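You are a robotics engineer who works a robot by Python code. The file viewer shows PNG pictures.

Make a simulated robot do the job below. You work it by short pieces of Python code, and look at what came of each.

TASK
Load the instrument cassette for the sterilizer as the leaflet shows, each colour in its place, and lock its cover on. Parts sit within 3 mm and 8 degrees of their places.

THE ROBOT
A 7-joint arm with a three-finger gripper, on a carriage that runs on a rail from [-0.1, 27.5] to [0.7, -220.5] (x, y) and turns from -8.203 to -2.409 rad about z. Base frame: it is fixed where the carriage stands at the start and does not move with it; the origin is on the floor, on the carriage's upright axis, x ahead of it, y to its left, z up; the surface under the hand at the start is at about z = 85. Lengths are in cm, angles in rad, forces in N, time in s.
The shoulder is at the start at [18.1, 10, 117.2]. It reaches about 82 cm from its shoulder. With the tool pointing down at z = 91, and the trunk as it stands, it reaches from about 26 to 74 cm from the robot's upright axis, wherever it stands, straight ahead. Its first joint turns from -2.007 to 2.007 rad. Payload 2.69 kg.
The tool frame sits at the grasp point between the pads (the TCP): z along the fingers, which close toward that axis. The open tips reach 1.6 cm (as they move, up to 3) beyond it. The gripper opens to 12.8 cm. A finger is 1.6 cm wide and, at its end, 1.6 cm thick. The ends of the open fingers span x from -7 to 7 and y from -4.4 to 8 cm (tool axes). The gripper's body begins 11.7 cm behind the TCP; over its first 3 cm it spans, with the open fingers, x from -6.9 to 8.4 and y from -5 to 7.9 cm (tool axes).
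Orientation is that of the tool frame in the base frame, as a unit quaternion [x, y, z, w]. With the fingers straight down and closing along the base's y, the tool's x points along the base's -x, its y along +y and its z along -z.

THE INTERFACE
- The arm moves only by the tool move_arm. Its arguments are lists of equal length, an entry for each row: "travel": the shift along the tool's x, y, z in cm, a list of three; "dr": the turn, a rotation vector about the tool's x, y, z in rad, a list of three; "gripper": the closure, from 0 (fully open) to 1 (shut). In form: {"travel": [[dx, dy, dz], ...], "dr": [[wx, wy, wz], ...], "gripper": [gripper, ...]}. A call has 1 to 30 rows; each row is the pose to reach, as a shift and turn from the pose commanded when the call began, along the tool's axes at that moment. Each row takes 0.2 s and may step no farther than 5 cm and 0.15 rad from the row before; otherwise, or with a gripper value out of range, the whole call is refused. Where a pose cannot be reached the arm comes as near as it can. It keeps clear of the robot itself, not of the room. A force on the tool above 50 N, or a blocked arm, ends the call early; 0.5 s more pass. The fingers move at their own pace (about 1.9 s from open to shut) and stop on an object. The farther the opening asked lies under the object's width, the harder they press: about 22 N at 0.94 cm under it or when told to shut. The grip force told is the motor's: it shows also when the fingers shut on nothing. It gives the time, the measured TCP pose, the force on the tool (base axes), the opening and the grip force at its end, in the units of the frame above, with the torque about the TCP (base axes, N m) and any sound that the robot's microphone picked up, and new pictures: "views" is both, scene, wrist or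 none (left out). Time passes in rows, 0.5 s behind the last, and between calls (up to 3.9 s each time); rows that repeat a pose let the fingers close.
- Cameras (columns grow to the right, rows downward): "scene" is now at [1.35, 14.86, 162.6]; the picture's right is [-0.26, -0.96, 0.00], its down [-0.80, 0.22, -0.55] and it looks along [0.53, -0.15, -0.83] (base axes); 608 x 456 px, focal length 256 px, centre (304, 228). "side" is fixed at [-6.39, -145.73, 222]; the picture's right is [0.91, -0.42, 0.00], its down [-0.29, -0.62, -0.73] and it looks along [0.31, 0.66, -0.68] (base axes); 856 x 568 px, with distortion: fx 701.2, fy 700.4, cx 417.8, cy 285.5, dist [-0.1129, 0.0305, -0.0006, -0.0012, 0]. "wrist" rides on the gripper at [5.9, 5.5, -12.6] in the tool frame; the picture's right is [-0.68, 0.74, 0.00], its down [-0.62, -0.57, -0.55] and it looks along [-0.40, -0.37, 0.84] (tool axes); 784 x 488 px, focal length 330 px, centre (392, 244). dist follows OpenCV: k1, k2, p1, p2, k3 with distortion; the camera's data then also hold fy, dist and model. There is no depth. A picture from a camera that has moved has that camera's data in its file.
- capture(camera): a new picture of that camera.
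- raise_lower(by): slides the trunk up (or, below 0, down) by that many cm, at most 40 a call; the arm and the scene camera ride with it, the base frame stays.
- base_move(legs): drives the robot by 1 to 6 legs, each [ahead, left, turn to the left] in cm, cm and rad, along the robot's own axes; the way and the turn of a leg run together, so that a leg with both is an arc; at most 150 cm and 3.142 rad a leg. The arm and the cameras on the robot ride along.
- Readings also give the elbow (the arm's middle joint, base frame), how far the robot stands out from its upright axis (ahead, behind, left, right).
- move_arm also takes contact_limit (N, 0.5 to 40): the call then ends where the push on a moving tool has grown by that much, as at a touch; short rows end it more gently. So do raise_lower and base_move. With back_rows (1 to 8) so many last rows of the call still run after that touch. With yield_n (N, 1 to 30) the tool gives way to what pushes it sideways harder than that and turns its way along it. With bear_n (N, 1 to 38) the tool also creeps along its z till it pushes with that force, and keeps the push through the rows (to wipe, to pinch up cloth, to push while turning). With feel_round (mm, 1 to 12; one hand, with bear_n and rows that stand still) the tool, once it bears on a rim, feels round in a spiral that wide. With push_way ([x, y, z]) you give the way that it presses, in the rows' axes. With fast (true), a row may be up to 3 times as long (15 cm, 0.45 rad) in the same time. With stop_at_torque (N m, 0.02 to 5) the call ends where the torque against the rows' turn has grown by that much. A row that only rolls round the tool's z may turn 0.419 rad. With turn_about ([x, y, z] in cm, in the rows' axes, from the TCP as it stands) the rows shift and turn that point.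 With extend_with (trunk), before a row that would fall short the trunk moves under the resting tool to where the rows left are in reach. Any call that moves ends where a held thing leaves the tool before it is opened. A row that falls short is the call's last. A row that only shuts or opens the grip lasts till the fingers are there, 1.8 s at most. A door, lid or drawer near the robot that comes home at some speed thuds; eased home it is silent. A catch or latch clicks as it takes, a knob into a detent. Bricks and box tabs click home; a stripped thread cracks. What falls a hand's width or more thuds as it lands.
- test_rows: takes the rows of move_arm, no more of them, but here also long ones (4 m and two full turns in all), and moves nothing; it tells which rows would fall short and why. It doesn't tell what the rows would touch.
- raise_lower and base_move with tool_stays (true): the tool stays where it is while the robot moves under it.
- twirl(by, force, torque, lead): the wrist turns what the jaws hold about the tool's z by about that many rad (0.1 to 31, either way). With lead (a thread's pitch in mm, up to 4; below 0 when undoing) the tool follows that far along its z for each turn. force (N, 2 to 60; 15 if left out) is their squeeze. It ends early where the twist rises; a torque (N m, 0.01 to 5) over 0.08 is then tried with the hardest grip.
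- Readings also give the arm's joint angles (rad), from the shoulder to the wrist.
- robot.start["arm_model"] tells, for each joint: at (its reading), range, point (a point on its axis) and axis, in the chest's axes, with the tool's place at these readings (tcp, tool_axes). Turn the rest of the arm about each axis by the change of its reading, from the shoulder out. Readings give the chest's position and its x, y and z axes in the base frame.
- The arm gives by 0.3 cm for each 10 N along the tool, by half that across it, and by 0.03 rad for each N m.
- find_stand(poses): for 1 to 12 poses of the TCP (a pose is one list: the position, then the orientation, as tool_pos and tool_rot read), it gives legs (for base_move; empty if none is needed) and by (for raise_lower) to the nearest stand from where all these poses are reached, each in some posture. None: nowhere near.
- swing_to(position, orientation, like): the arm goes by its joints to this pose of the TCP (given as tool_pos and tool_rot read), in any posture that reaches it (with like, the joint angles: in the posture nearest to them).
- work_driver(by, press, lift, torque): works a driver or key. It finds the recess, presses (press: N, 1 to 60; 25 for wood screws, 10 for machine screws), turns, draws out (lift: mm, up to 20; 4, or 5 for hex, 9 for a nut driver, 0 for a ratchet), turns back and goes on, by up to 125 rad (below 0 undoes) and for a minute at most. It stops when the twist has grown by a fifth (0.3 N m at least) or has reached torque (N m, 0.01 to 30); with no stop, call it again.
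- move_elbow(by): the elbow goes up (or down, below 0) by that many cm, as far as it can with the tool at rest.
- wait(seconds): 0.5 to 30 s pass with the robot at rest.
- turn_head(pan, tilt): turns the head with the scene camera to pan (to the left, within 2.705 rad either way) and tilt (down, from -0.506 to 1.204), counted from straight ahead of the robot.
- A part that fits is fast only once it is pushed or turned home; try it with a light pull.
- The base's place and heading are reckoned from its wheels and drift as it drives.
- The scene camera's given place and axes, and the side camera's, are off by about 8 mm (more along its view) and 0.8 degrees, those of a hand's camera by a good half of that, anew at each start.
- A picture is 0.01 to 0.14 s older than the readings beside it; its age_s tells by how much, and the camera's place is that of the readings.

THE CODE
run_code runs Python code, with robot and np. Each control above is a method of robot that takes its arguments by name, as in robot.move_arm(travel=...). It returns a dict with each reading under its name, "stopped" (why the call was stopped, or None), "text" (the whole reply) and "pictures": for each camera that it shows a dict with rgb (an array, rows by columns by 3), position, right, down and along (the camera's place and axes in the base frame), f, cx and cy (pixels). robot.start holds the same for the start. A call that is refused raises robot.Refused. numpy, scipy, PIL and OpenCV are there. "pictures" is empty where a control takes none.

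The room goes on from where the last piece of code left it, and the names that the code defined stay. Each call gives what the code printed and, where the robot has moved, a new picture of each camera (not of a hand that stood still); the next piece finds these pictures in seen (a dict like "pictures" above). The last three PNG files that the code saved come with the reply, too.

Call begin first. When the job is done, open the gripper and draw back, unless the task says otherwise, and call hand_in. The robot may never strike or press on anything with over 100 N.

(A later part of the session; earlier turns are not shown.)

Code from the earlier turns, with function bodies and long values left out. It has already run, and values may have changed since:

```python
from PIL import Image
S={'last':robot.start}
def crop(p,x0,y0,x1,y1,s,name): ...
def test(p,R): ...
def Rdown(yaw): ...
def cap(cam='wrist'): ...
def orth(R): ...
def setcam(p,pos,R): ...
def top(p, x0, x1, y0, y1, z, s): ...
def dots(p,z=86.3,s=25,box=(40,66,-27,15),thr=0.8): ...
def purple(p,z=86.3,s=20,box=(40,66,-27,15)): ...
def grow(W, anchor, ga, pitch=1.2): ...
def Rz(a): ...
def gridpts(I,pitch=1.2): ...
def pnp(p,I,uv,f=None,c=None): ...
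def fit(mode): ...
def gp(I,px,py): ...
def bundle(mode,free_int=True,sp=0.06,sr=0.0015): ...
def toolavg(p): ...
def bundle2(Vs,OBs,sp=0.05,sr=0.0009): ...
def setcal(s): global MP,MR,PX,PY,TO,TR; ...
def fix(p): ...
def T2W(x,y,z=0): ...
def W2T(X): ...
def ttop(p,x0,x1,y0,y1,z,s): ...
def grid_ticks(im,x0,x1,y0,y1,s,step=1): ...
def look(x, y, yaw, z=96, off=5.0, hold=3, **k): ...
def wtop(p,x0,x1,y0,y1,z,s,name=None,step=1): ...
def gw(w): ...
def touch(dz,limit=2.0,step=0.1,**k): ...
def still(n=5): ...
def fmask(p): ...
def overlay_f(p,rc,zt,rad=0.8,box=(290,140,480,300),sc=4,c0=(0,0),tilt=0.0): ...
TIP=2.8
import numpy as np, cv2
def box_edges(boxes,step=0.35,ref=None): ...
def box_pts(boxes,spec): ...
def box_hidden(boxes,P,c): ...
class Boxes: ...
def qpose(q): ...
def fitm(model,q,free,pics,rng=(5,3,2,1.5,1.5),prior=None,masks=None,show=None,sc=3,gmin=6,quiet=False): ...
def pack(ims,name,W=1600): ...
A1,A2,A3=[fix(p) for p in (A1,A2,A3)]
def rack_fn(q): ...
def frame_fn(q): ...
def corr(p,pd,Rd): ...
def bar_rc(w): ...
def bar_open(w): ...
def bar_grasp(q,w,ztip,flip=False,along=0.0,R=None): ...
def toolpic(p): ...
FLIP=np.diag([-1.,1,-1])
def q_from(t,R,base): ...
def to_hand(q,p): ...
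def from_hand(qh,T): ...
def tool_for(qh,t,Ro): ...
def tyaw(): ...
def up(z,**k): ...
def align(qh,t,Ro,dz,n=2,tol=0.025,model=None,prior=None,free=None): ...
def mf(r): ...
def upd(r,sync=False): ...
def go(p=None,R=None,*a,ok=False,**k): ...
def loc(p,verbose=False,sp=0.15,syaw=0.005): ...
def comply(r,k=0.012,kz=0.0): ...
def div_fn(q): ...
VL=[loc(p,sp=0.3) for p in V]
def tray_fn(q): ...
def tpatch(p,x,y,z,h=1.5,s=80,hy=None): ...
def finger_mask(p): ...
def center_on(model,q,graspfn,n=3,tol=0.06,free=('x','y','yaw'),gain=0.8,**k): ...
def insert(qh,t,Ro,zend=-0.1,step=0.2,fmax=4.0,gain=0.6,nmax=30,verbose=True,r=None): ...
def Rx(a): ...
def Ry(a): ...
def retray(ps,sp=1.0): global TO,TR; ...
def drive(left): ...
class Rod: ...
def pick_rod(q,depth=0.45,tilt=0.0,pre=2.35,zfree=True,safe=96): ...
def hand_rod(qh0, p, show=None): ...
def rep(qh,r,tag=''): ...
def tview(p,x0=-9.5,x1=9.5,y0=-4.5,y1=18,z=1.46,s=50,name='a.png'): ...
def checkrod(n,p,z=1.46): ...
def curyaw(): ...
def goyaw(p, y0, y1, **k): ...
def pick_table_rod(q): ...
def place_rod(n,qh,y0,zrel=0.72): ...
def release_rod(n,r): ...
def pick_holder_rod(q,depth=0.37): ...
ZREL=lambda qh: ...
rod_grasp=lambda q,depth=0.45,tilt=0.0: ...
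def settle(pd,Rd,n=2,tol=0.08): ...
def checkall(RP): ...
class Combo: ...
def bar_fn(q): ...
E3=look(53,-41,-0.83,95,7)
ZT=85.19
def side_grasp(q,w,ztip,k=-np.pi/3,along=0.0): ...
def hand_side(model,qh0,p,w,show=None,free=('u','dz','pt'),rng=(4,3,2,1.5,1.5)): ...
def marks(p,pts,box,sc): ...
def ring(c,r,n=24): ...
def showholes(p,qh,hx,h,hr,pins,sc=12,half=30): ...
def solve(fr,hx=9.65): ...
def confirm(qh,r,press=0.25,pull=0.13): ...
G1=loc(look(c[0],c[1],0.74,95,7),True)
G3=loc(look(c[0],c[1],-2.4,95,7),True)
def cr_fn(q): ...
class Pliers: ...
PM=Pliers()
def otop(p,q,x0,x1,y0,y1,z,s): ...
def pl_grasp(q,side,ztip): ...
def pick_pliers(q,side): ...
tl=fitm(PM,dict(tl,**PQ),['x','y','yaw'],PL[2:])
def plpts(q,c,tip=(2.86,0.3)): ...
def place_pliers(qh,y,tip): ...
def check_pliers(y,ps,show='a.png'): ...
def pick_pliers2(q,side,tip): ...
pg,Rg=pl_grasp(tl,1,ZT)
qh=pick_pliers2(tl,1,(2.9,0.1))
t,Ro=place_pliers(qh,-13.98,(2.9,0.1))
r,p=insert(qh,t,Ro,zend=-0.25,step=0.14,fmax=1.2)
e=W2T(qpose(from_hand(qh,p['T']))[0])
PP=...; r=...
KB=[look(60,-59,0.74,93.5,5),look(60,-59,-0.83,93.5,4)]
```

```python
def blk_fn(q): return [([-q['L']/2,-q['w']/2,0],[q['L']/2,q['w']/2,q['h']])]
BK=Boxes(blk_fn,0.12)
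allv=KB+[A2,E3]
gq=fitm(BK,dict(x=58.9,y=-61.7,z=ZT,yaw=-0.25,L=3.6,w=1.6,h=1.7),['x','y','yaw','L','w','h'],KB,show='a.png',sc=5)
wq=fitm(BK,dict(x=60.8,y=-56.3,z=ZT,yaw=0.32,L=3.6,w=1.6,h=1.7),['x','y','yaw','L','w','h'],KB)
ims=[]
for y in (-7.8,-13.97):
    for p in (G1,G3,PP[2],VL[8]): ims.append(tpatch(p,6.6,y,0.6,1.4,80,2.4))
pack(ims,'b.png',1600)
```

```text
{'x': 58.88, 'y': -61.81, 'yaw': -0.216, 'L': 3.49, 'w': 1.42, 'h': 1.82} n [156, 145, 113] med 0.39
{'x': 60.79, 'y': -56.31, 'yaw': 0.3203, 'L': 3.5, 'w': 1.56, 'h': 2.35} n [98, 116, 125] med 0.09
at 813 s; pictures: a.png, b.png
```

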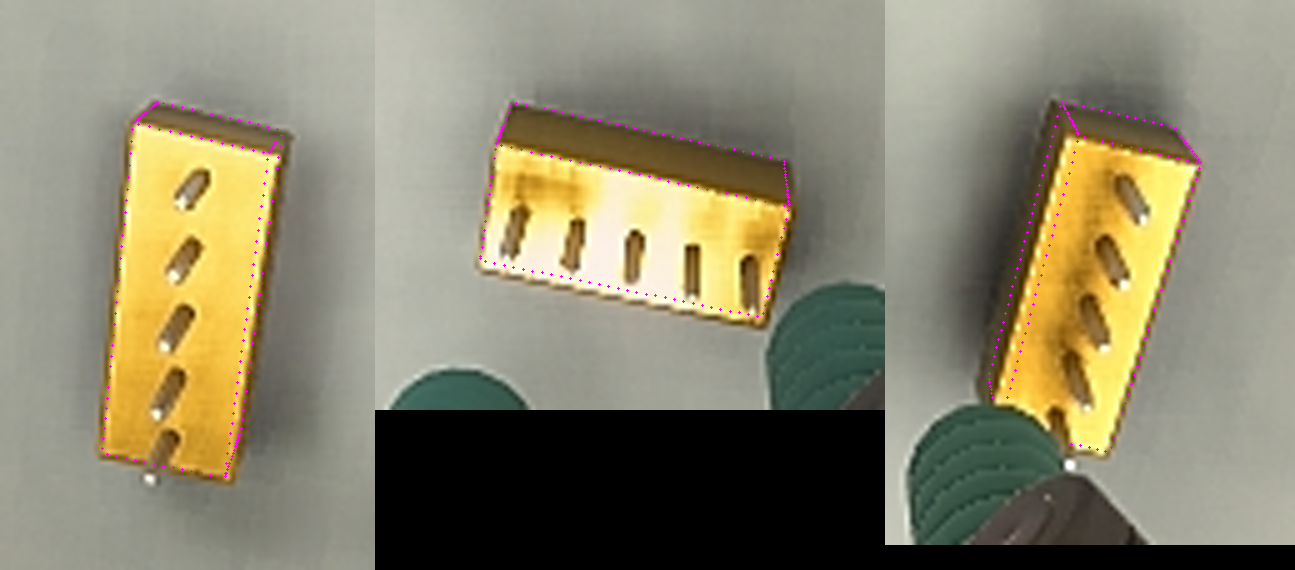

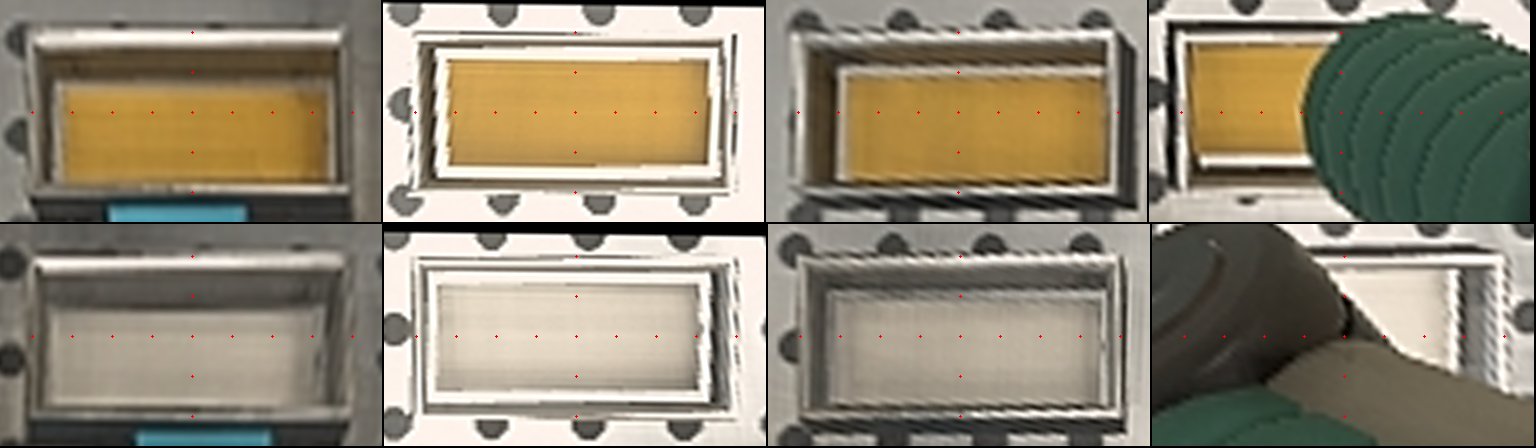

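```python
def end_grasp(q,lift=0.0,tilt=0.2,zc=1.45,d=0.55):
    t,Ro=qpose(q); R=Ro@Rx(-tilt)@Rdown(-np.pi/3); n=Ro@Rx(-tilt)@np.array([0,-1.,0]); rc=(q['L']+1.6)/np.sqrt(3)
    return t+[0,0,zc+lift]+n*rc/2-R[:,2]*(TIP-d), R
def pick_block(q):
    pg,Rg=end_grasp(q,3.2); tt=test(pg,Rg); assert 'every row' in tt,tt
    go(pg+[0,0,1],Rg,g=gw(5.4),quiet=True); go(pg,hold=3,quiet=True)
    p,q=center_on(BK,q,lambda q:end_grasp(q,2.4),n=1,free=('x','y'))
    go(S['cp']+[0,0,-2.4],step=0.3,contact_limit=3,hold=2,quiet=True)
    p,q=center_on(BK,q,lambda q:end_grasp(q),free=('x','y'))
    q=fitm(BK,q,['x','y','yaw'],[p],rng=(2,1.5),show='b.png',sc=8)
    return p,q
gq=fitm(BK,dict(gq,L=3.58,w=1.58,h=1.8,yaw=-0.225),['x','y','yaw'],KB,rng=(2,1.5,1))
up(95); go([58.5,-63,95],Rdown(-1.3),quiet=True)
p,gq=pick_block(gq); qh0=to_hand(gq,p)
```

```text
{'x': 58.91, 'y': -61.81, 'yaw': -0.2577} n [159, 122, 115] med 0.41
centre err [ 0.02  0.   -0.69] mrad [-2.53  2.98 -3.38]
centre err [-0.02  0.1  -0.14] mrad [-2.93  3.16 -2.93]
centre err [ 0.01  0.14 -0.08] mrad [-2.33  3.93 -2.8 ]
centre err [ 0.04 -0.   -0.05] mrad [-2.66  3.67 -3.34]
{'x': 58.99, 'y': -61.77, 'yaw': -0.2235} n [162] med 0.31
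at 822 s; pictures: scene, wrist, side, b.png
```

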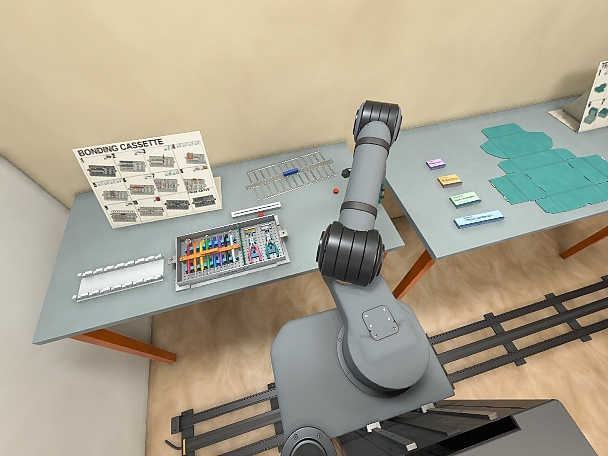

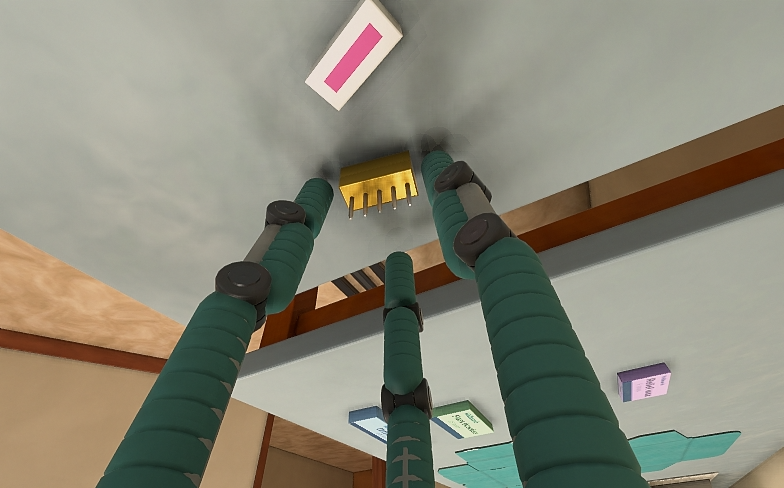

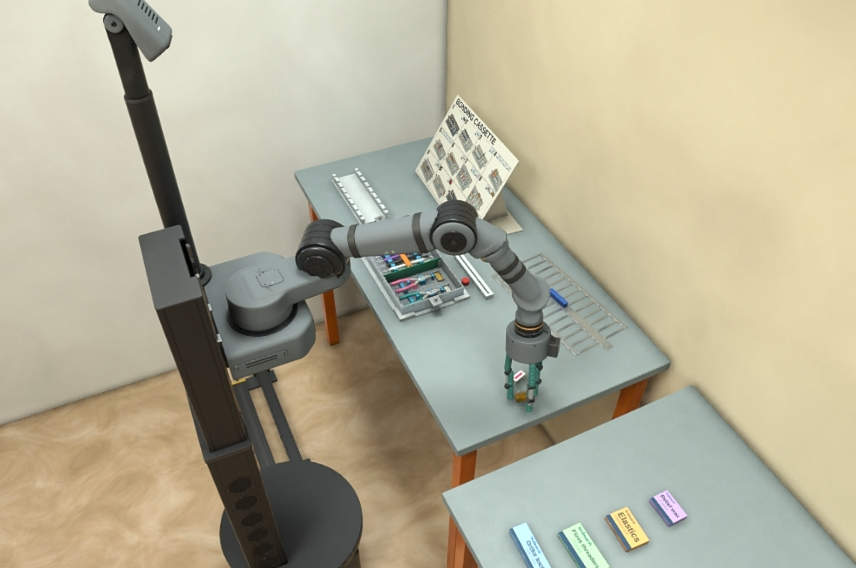

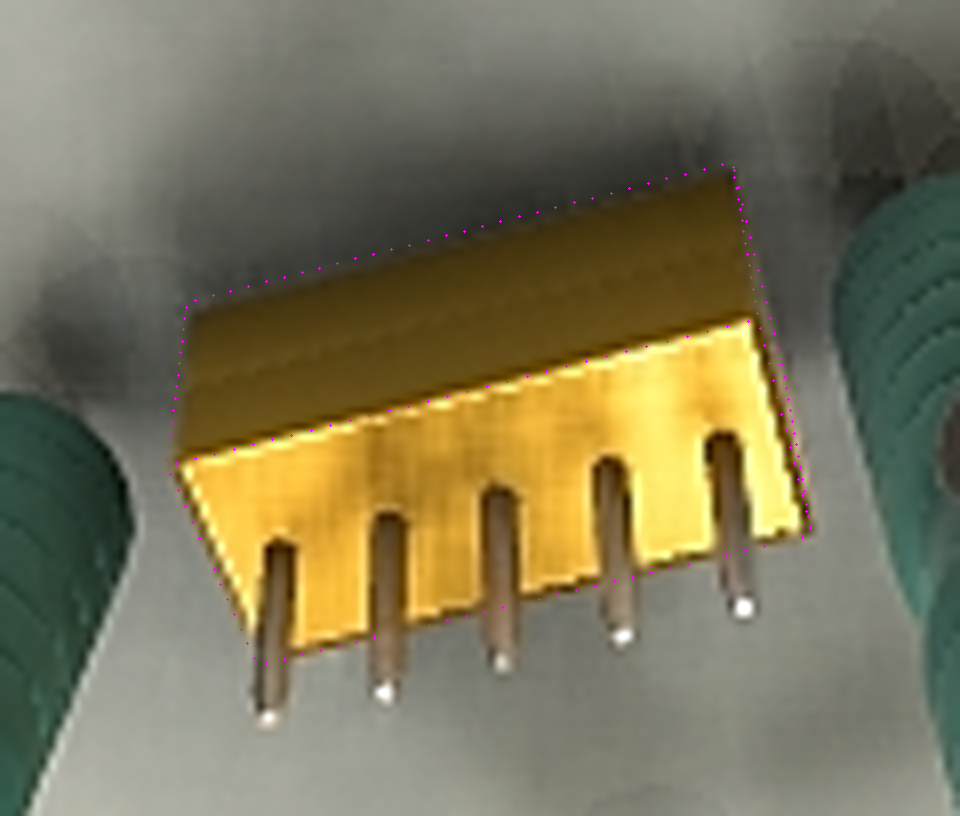

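```python
g2=fitm(BK,gq,['x','y','yaw','L','w','h'],[p],rng=(2,1.5,1))
gq=fitm(BK,dict(gq,h=1.65,L=3.52,w=1.55),['x','y','yaw'],[p],rng=(2,1.5,1))
p,gq=center_on(BK,gq,lambda q:end_grasp(q,zc=1.4),free=('x','y','yaw')); qh0=to_hand(gq,p); print({k:round(qh0[k],3) for k in('x','y','z','yaw','pitch','roll')})
go(g=gw(4.7),hold=1,quiet=True); r=go(g=gw(3.6),hold=4)
p=fix(cap()); gq=fitm(BK,gq,['x','y','yaw'],[p],rng=(3,2,1.5,1)); qh=to_hand(gq,p); print({k:round(qh[k],3) for k in('x','y','z','yaw','pitch','roll')})
print('L from width',(r['gripper_width']/2+.8)*np.sqrt(3)-1.6)
go(S['cp']+[0,0,2.5],step=0.3,hold=2)
p=fix(cap()); qh2=fitm(BK,qh,['x','y','yaw'],[toolpic(p)],rng=(2,1.5,1),show='a.png',sc=8)
```

```text
{'x': 58.96, 'y': -61.81, 'yaw': -0.2247, 'L': 3.5, 'w': 1.52, 'h': 1.67} n [166] med 0.08
{'x': 58.95, 'y': -61.83, 'yaw': -0.229} n [166] med 0.16
centre err [ 0.07 -0.07 -0.1 ] mrad [-2.72  3.63 25.42]
centre err [-0.01  0.03 -0.15] mrad [-2.53  2.17  2.66]
centre err [0.03 0.12 0.11] mrad [-2.41  2.82  1.11]
centre err [-0.04 -0.09 -0.12] mrad [-2.47  3.57  2.78]
{'x': np.float64(-1.461), 'y': np.float64(0.809), 'z': np.float64(-3.76), 'yaw': np.float64(1.05), 'pitch': np.float64(0.002), 'roll': np.float64(0.197)}
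t 827.0 pos [ 58.82 -62.79  89.17] rv [ 0.59  0.8  -0.09  0.04] F [-0.3, -0.6, -0.5] T [0.03, 0.03, 0.0] w 4.37 ff 13.9 stop None
{'x': 58.99, 'y': -61.89, 'yaw': -0.2258} n [126] med 0.15
{'x': np.float64(-1.393), 'y': np.float64(0.853), 'z': np.float64(-3.757), 'yaw': np.float64(1.053), 'pitch': np.float64(0.002), 'roll': np.float64(0.197)}
L from width 3.570171660593099
t 829.3 pos [ 58.75 -62.66  91.64] rv [ 0.59  0.8  -0.09  0.04] F [0.4, -0.2, -0.1] T [0.01, 0.0, -0.01] w 4.37 ff 14.0 stop None
{'x': -1.4, 'y': 0.84, 'yaw': 1.0527} n [125] med 0.25
at 829 s; pictures: scene, wrist, side, a.png
```

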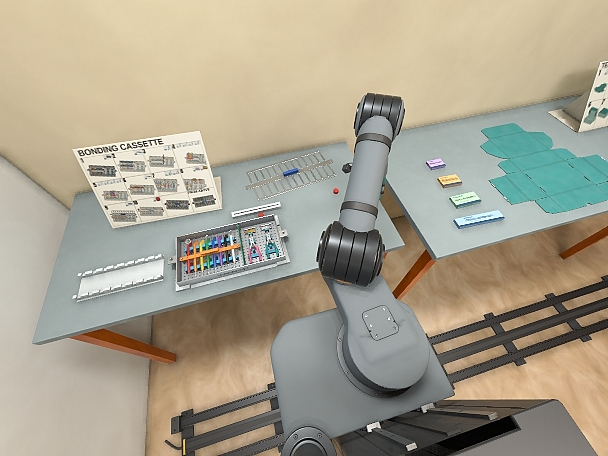

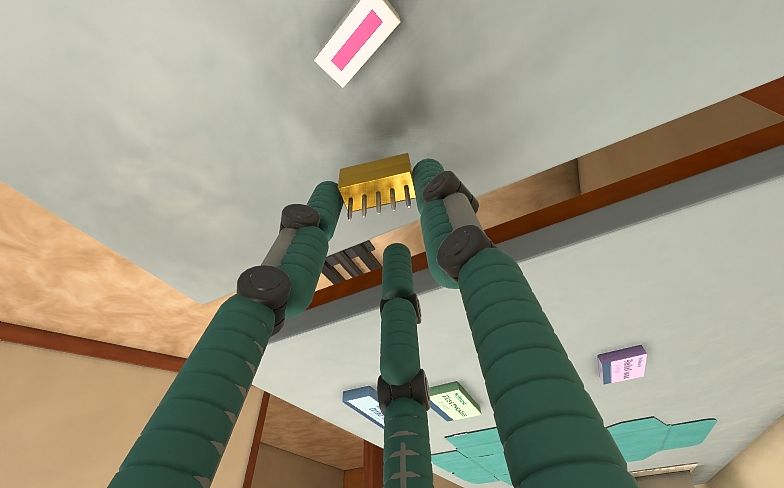

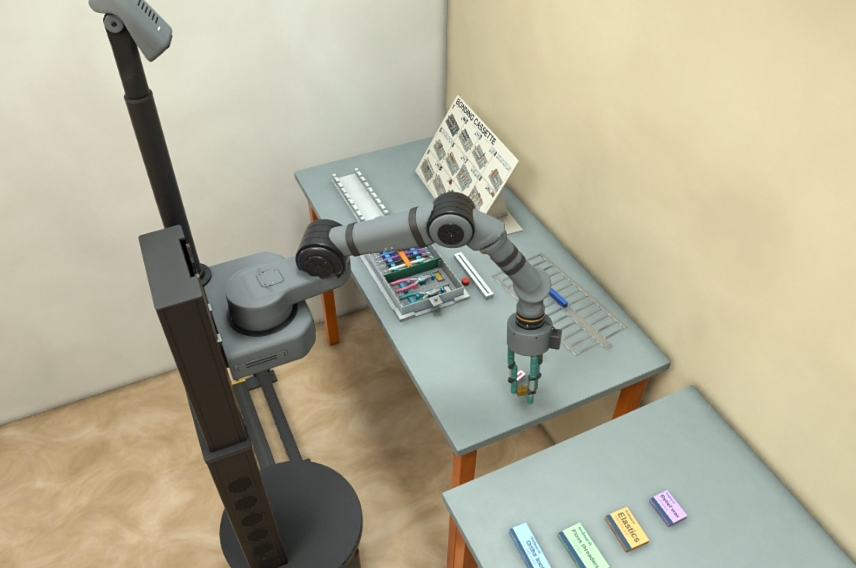

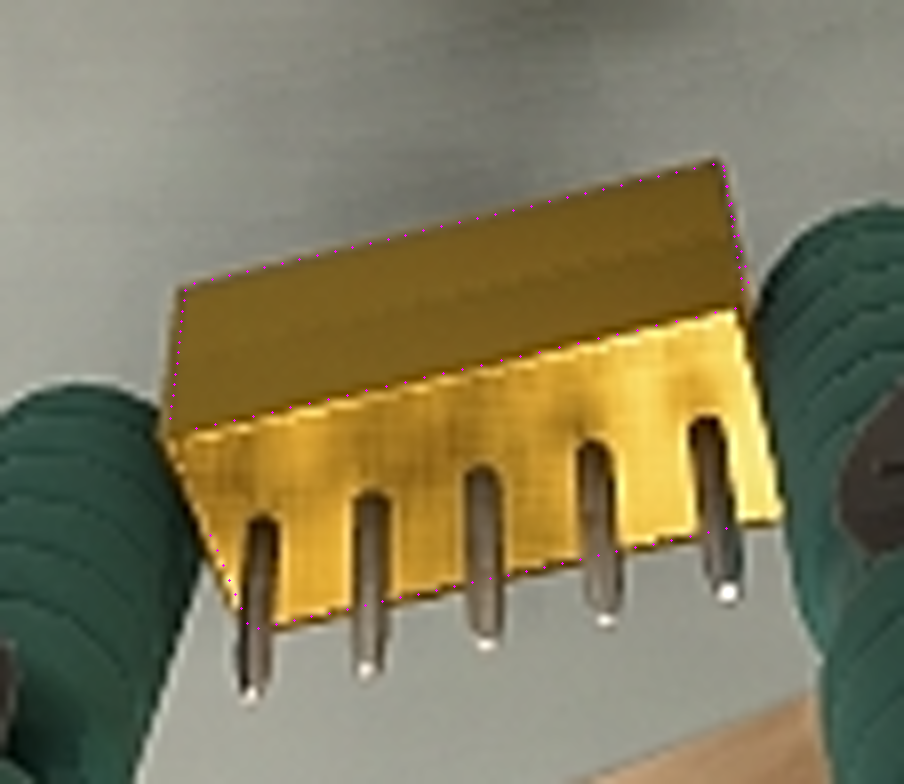

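```python
def place_block(qh,y):
    up(96.5,step=1.0)
    t=T2W(6.6,y,0); Ro=Rz(tyaw()+np.pi/2); pd,Rd=tool_for(qh,t,Ro); tt=test(pd,Rd); print(pd,tt)
    go(np.r_[pd[:2],96.5],Rd,step=2.0,ang=0.08,quiet=True)
    go(pd+[0,0,4.2],step=1.0,hold=2,quiet=True)
    p,qh=align(qh,t,Ro,4.0,n=1)
    go(S['cp']+[0,0,-2.4],step=0.3,contact_limit=3,hold=2,quiet=True)
    p,qh=align(qh,t,Ro,1.3,n=1)
    fitm(BK,qh,['x','y','yaw'],[toolpic(p)],rng=(2,1.5,1))
    r,p=insert(qh,t,Ro,zend=-0.3,step=0.13,fmax=2.0)
    crop(p,270,90,520,290,6,'a.png')
    return t,Ro,r,p
qh=qh2; t,Ro,r,p=place_block(qh,-7.79)
```

```text
[ 60.18 -14.22  89.43] every row is in reach
align err [ 0.14  0.06 -0.2 ] mrad [-7.49  0.94 -2.48] dots 39
align err [ 0.02 -0.03 -0.  ] mrad [ 1.02 -0.48 -2.96] dots 38
align err [-0.1   0.01 -0.29] mrad [ 0.92 -0.58 -2.81] dots 30
align err [ 0.07  0.01 -0.01] mrad [0.79 0.3  6.22] dots 28
{'x': -1.41, 'y': 0.84, 'yaw': 1.0526} n [125] med 0.20
 F [ 0.3  -0.18 -0.13] T [-0.01, 0.01, -0.04] obj [ 6.54 -7.81  1.18] ypr [-6.  1. -0.] w 4.37 n 27
 F [ 0.06 -0.15 -0.1 ] T [0.02, 0.03, -0.01] obj [ 6.56 -7.77  1.  ] ypr [ 2.  1. -0.] w 4.37 n 27
 F [-0.14  0.18 -0.02] T [-0.02, -0.02, 0.0] obj [ 6.57 -7.77  0.89] ypr [2. 1. 0.] w 4.37 n 27
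 F [ 0.07  0.21 -0.27] T [0.03, 0.02, -0.01] obj [ 6.62 -7.77  0.82] ypr [3. 1. 0.] w 4.37 n 27
 F [-0.06  0.12 -0.14] T [0.0, -0.02, 0.05] obj [ 6.61 -7.78  0.65] ypr [3. 1. 0.] w 4.37 n 25
 F [0.91 1.59 1.15] T [0.03, 0.04, -0.02] obj [ 6.59 -7.8   0.6 ] ypr [ 2. -0. -0.] w 4.37 n 25
 F [-0.11  1.47  1.87] T [0.04, -0.02, -0.02] obj [ 6.57 -7.78  0.47] ypr [ 2. -1.  1.] w 4.37 n 25
 F [ 0.17  0.76 -0.27] T [0.02, 0.02, 0.03] obj [ 6.6  -7.78  0.3 ] ypr [ 2.  1. -1.] w 4.37 n 24
 F [ 0.14  0.41 -0.27] T [0.04, 0.01, 0.03] obj [ 6.6  -7.78  0.18] ypr [2. 1. 0.] w 4.37 n 26
 F [-1.51  0.67  1.64] T [0.04, 0.06, -0.01] obj [ 6.61 -7.78  0.07] ypr [2. 1. 2.] w 4.37 n 24
 F [-1.9   0.29  4.81] T [0.05, 0.11, -0.06] obj [ 6.61 -7.78  0.08] ypr [1. 0. 1.] w 4.37 n 24
at 853 s; pictures: scene, wrist, side, a.png
```

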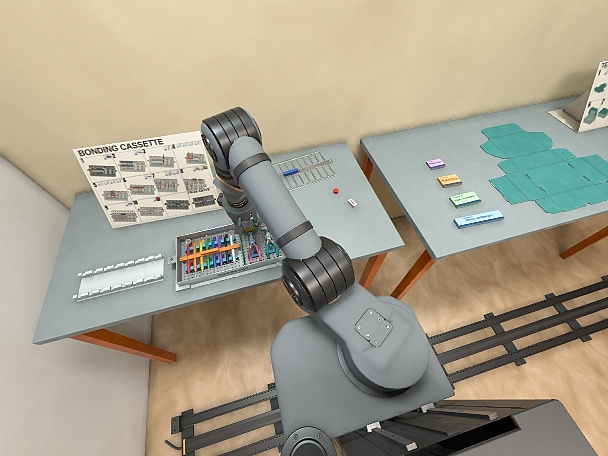

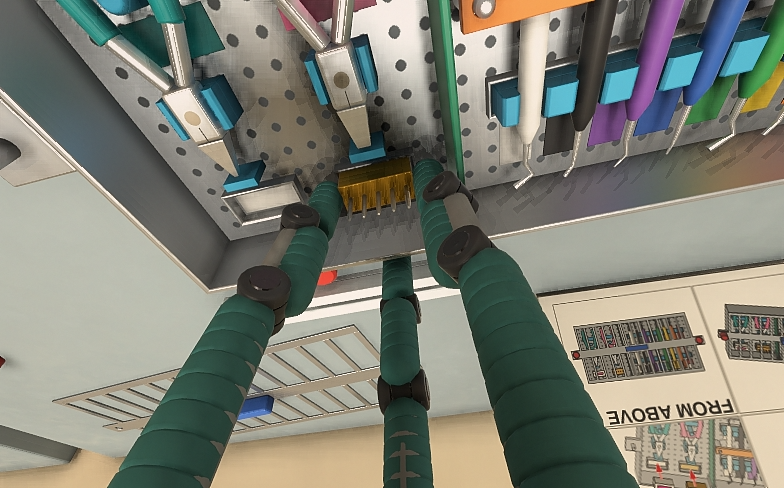

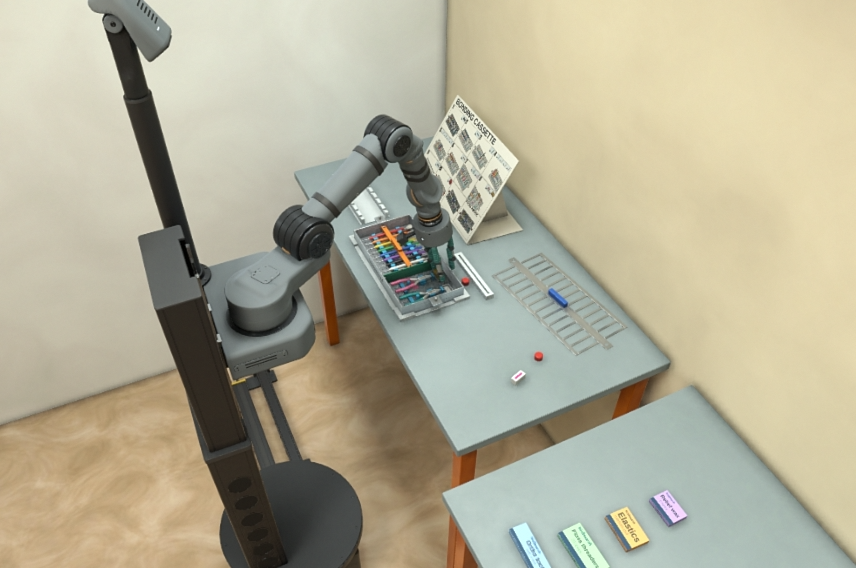

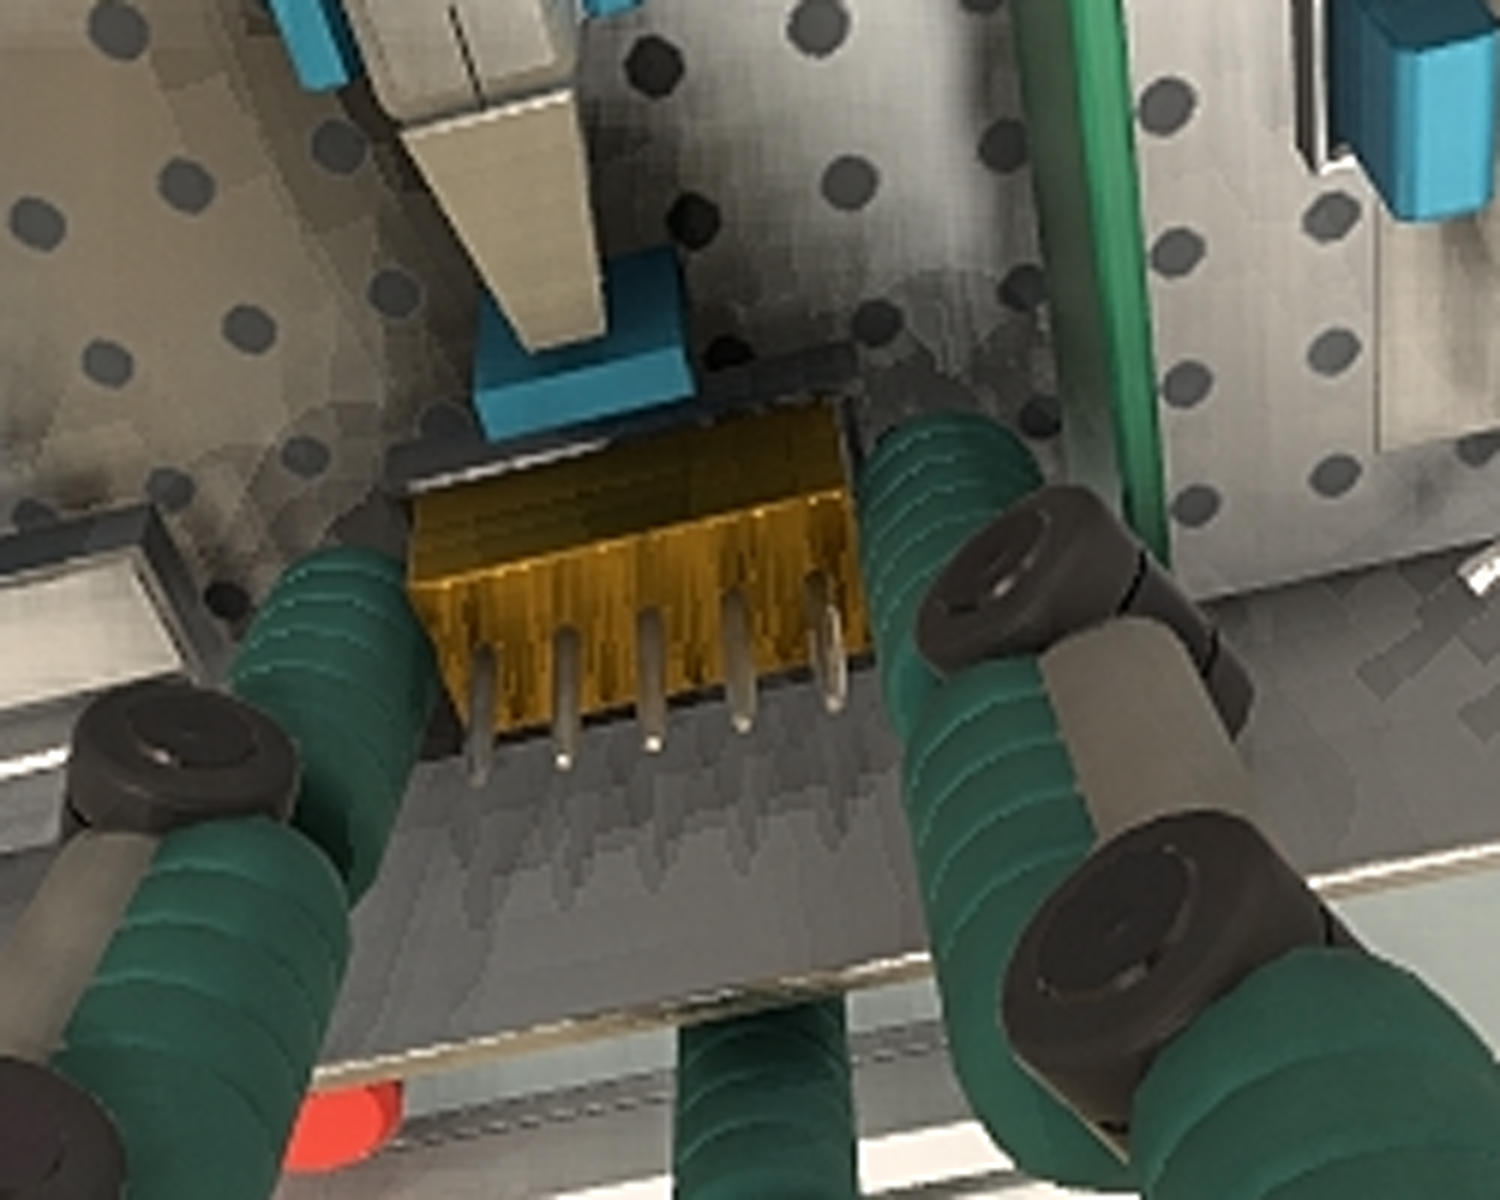

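```python
import inspect
a=S['cp']+comply(r)
for dz in (-0.12,0.15,0.28,0.15):
    r=go(a+[0,0,dz],step=0.1,hold=4,quiet=True); p=rep(qh,r,str(dz)); 
    if 'heard' in r['text']: print(r['text'])
crop(p,270,90,520,290,5,'a.png')
```

```text
-0.12 F [-1.9   0.32  6.9 ] T [0.02, 0.11, -0.04] obj [ 6.61 -7.78  0.07] ypr [1. 0. 0.] w 4.37 n 24
0.15 F [-0.33  0.31  2.46] T [0.05, 0.02, 0.02] obj [ 6.61 -7.78  0.08] ypr [ 1.  0. -1.] w 4.37 n 24
0.28 F [-0.67 -0.42  0.18] T [-0.03, 0.03, -0.01] obj [ 6.61 -7.73  0.18] ypr [2. 2. 1.] w 4.37 n 25
0.15 F [-2.36  0.12  0.92] T [0.04, 0.06, -0.03] obj [ 6.61 -7.74  0.08] ypr [2. 1. 2.] w 4.37 n 24
at 859 s; pictures: scene, wrist, side, a.png
```

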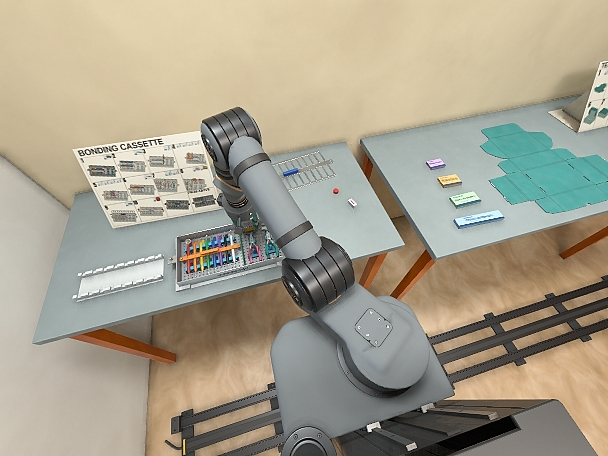

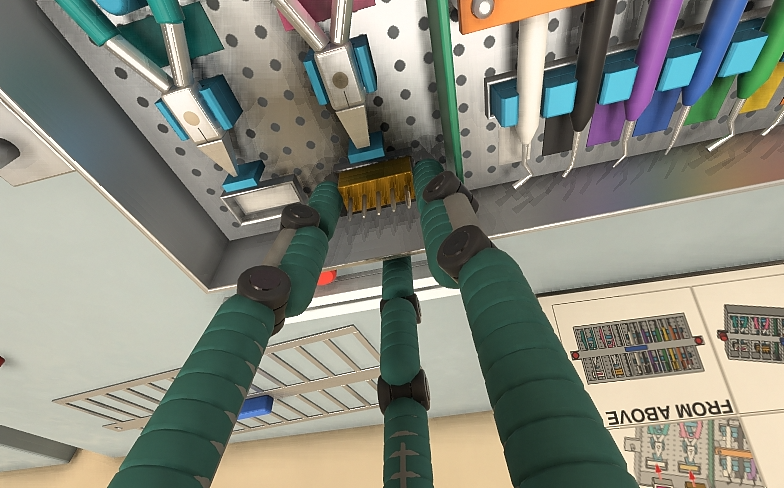

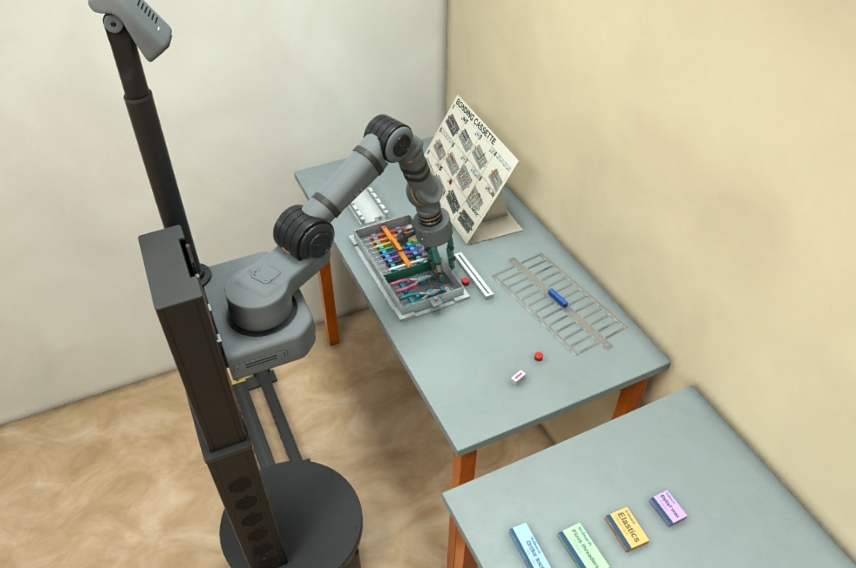

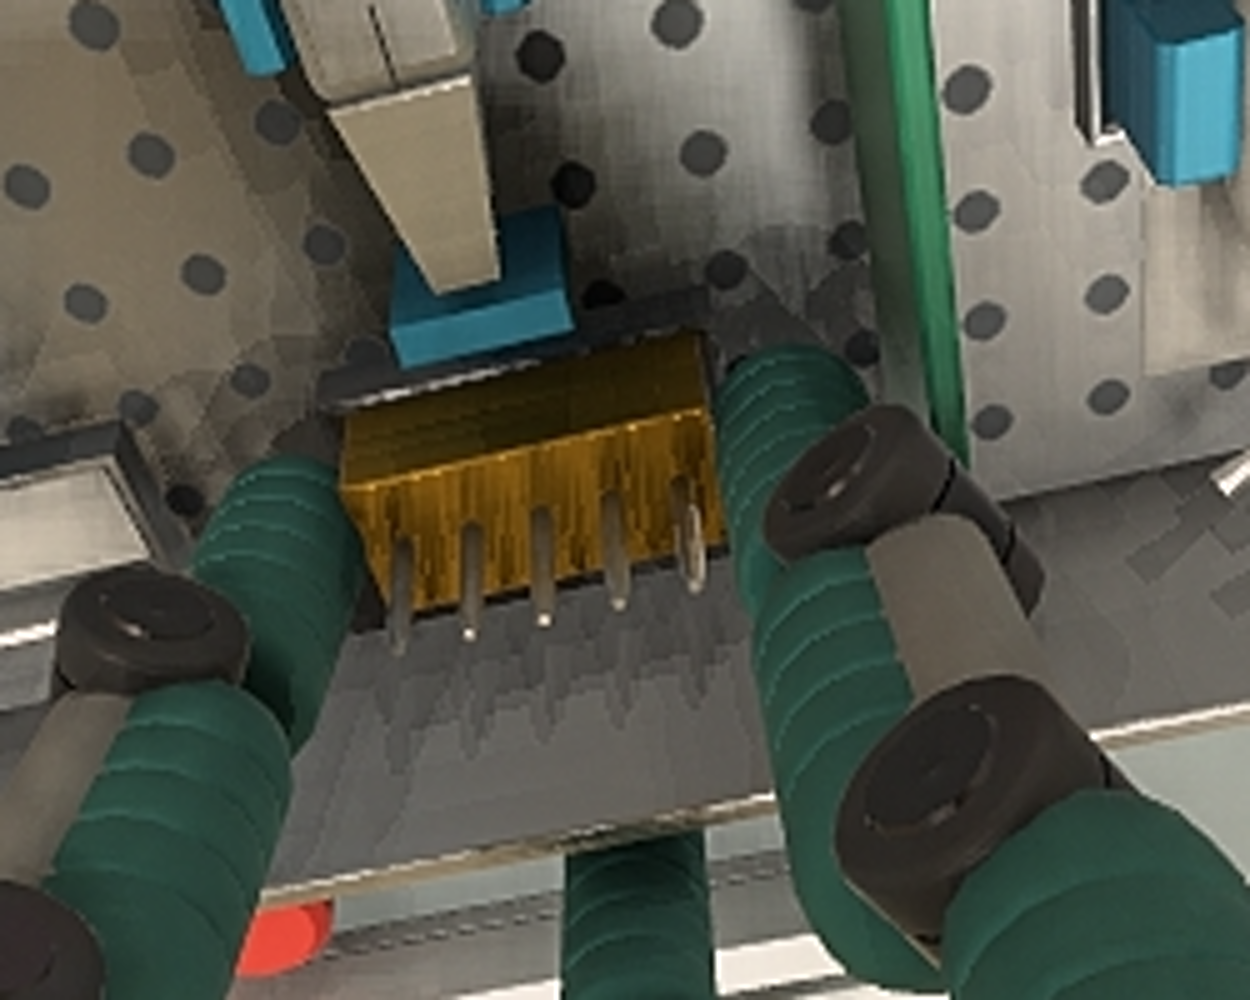

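```python
r=go(S['cp']+[-0.02,0,0],g=gw(4.75),hold=5,quiet=True); print(r['gripper_width'],mf(r),r['finger_force'])
r=go(S['cp']+[0,0,1.2],step=0.3,hold=2,quiet=True); print(mf(r))
p=loc(cap()); crop(p,270,90,520,290,5,'a.png')
r=go(S['cp']+[0,0,2.0],step=0.5,hold=2,quiet=True); print(mf(r))
p2=loc(cap()); print(gq if 'gq' in globals() else '', qh, wq)
```

```text
4.79 [ 0.03 -0.35 -0.09] 0.0
[-0.21  0.32  0.01]
[-0.13  0.35 -0.21]
{'x': 58.993260366584245, 'y': -61.89187932600397, 'z': 85.19, 'yaw': -0.22583757494291914, 'L': 3.52, 'w': 1.55, 'h': 1.65} {'x': -1.4025458972096478, 'y': 0.84081313067871, 'z': np.float64(-3.7572618435039615), 'yaw': 1.0527113687250182, 'L': 3.52, 'w': 1.55, 'h': 1.65, 'pitch': np.float64(0.0018687586129744194), 'roll': np.float64(0.19677929668165084)} {'x': 60.79459768102847, 'y': -56.30849360787886, 'z': 85.19, 'yaw': 0.32032705276597756, 'L': 3.4953913360212865, 'w': 1.5629491977221945, 'h': 2.3503956444626235}
at 863 s; pictures: scene, wrist, side, a.png
```

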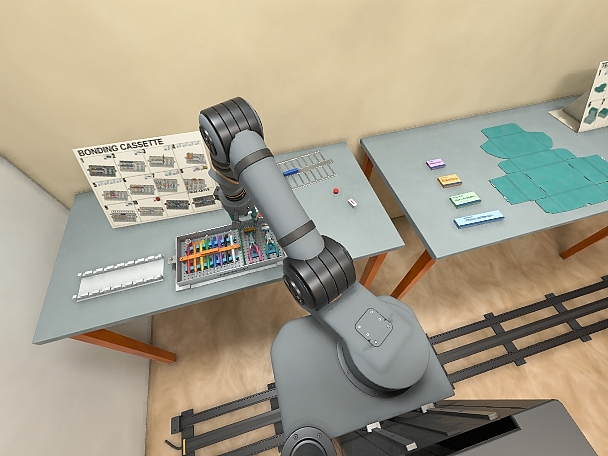

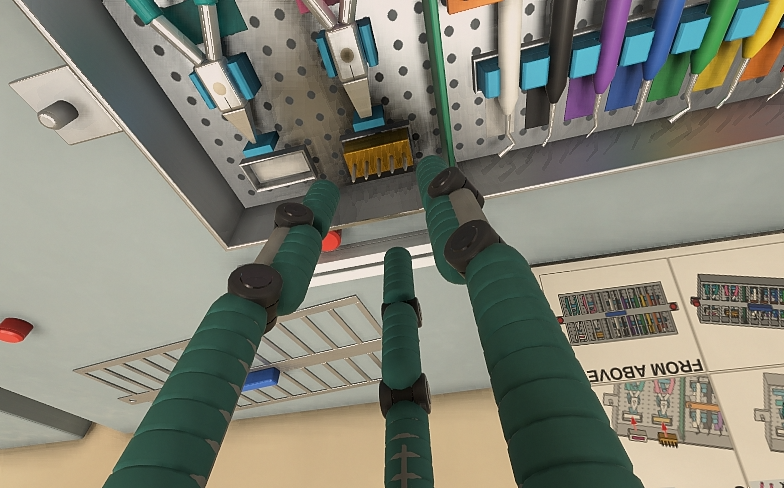

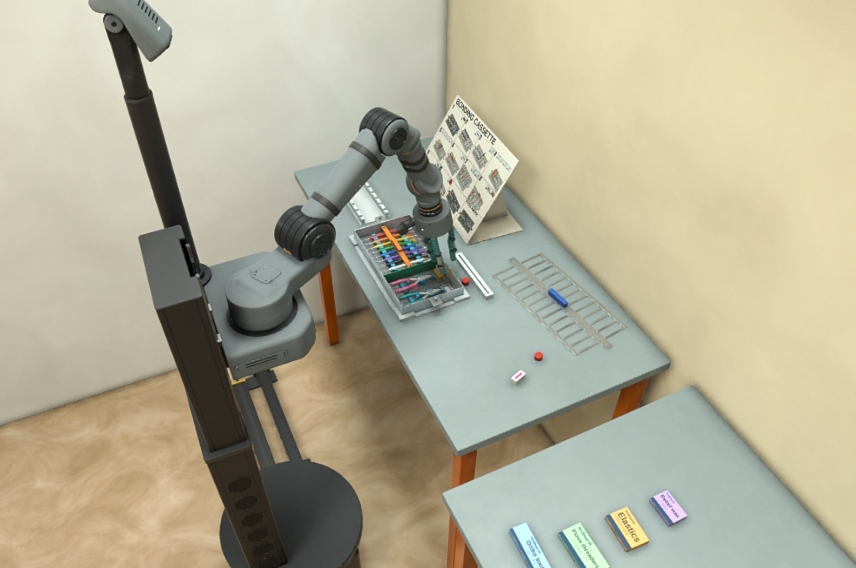

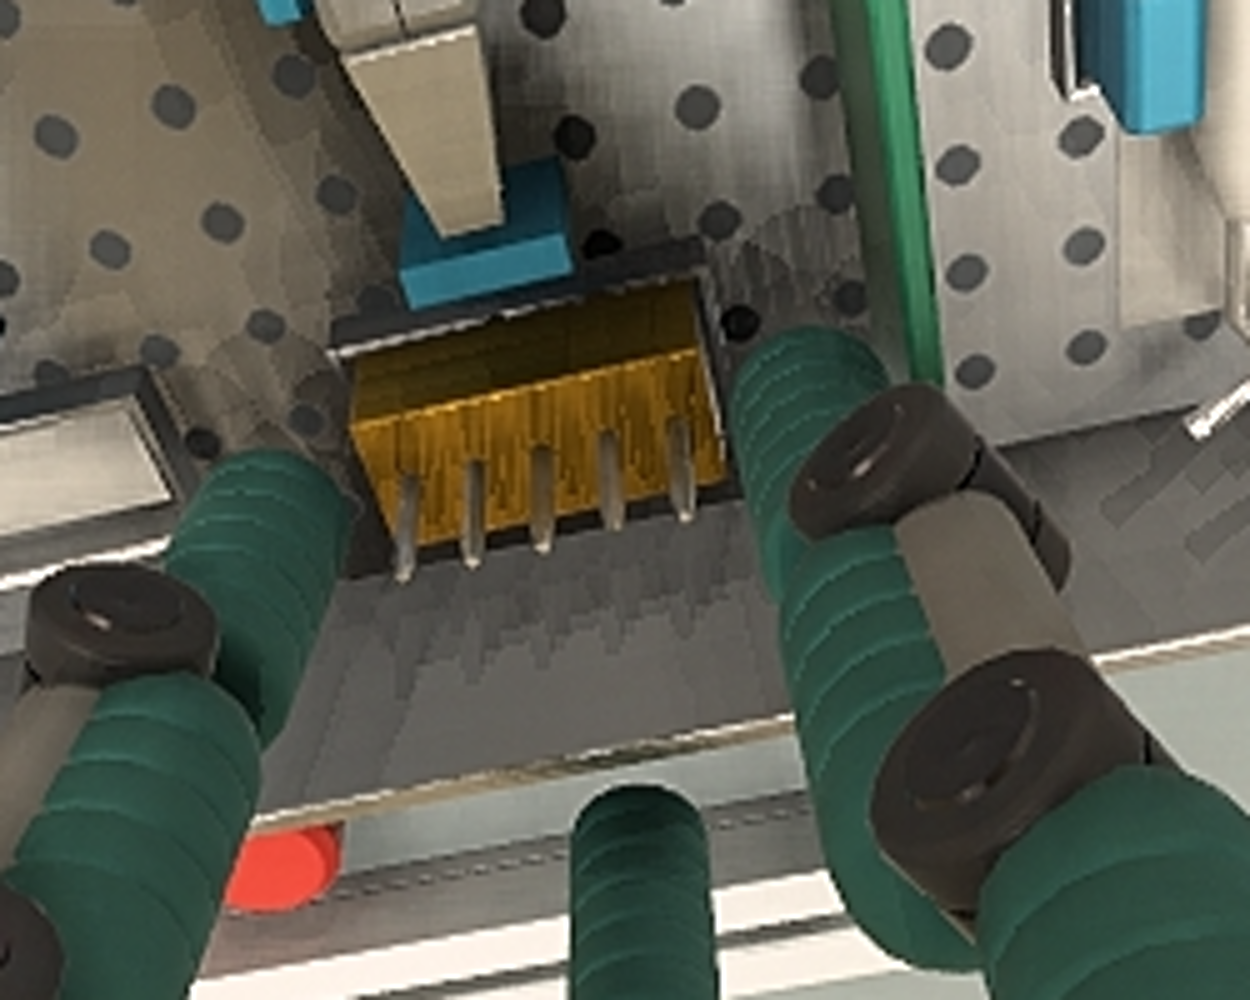

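```python
up(96.5,step=1.0)
wq.update(L=3.55,w=1.55,h=1.65)
go([60,-56,96.5],Rdown(0.3),step=3,ang=0.08,quiet=True)
pa=look(wq['x'],wq['y'],0.3,z=92.5,off=6)
pb=look(wq['x'],wq['y'],-0.75,z=92.5,off=6)
w2=fitm(BK,wq,['x','y','yaw','L','w','h'],[pa,pb],show='b.png',sc=8)
print(w2)
```

```text
{'x': 60.85, 'y': -56.32, 'yaw': 0.3184, 'L': 3.58, 'w': 1.6, 'h': 1.7} n [146, 137] med 0.09
{'x': 60.845811085910825, 'y': -56.32223313655587, 'z': 85.19, 'yaw': 0.318446659812021, 'L': 3.577329155272537, 'w': 1.6016823973550964, 'h': 1.6981307369401373}
at 871 s; pictures: scene, wrist, side, b.png
```

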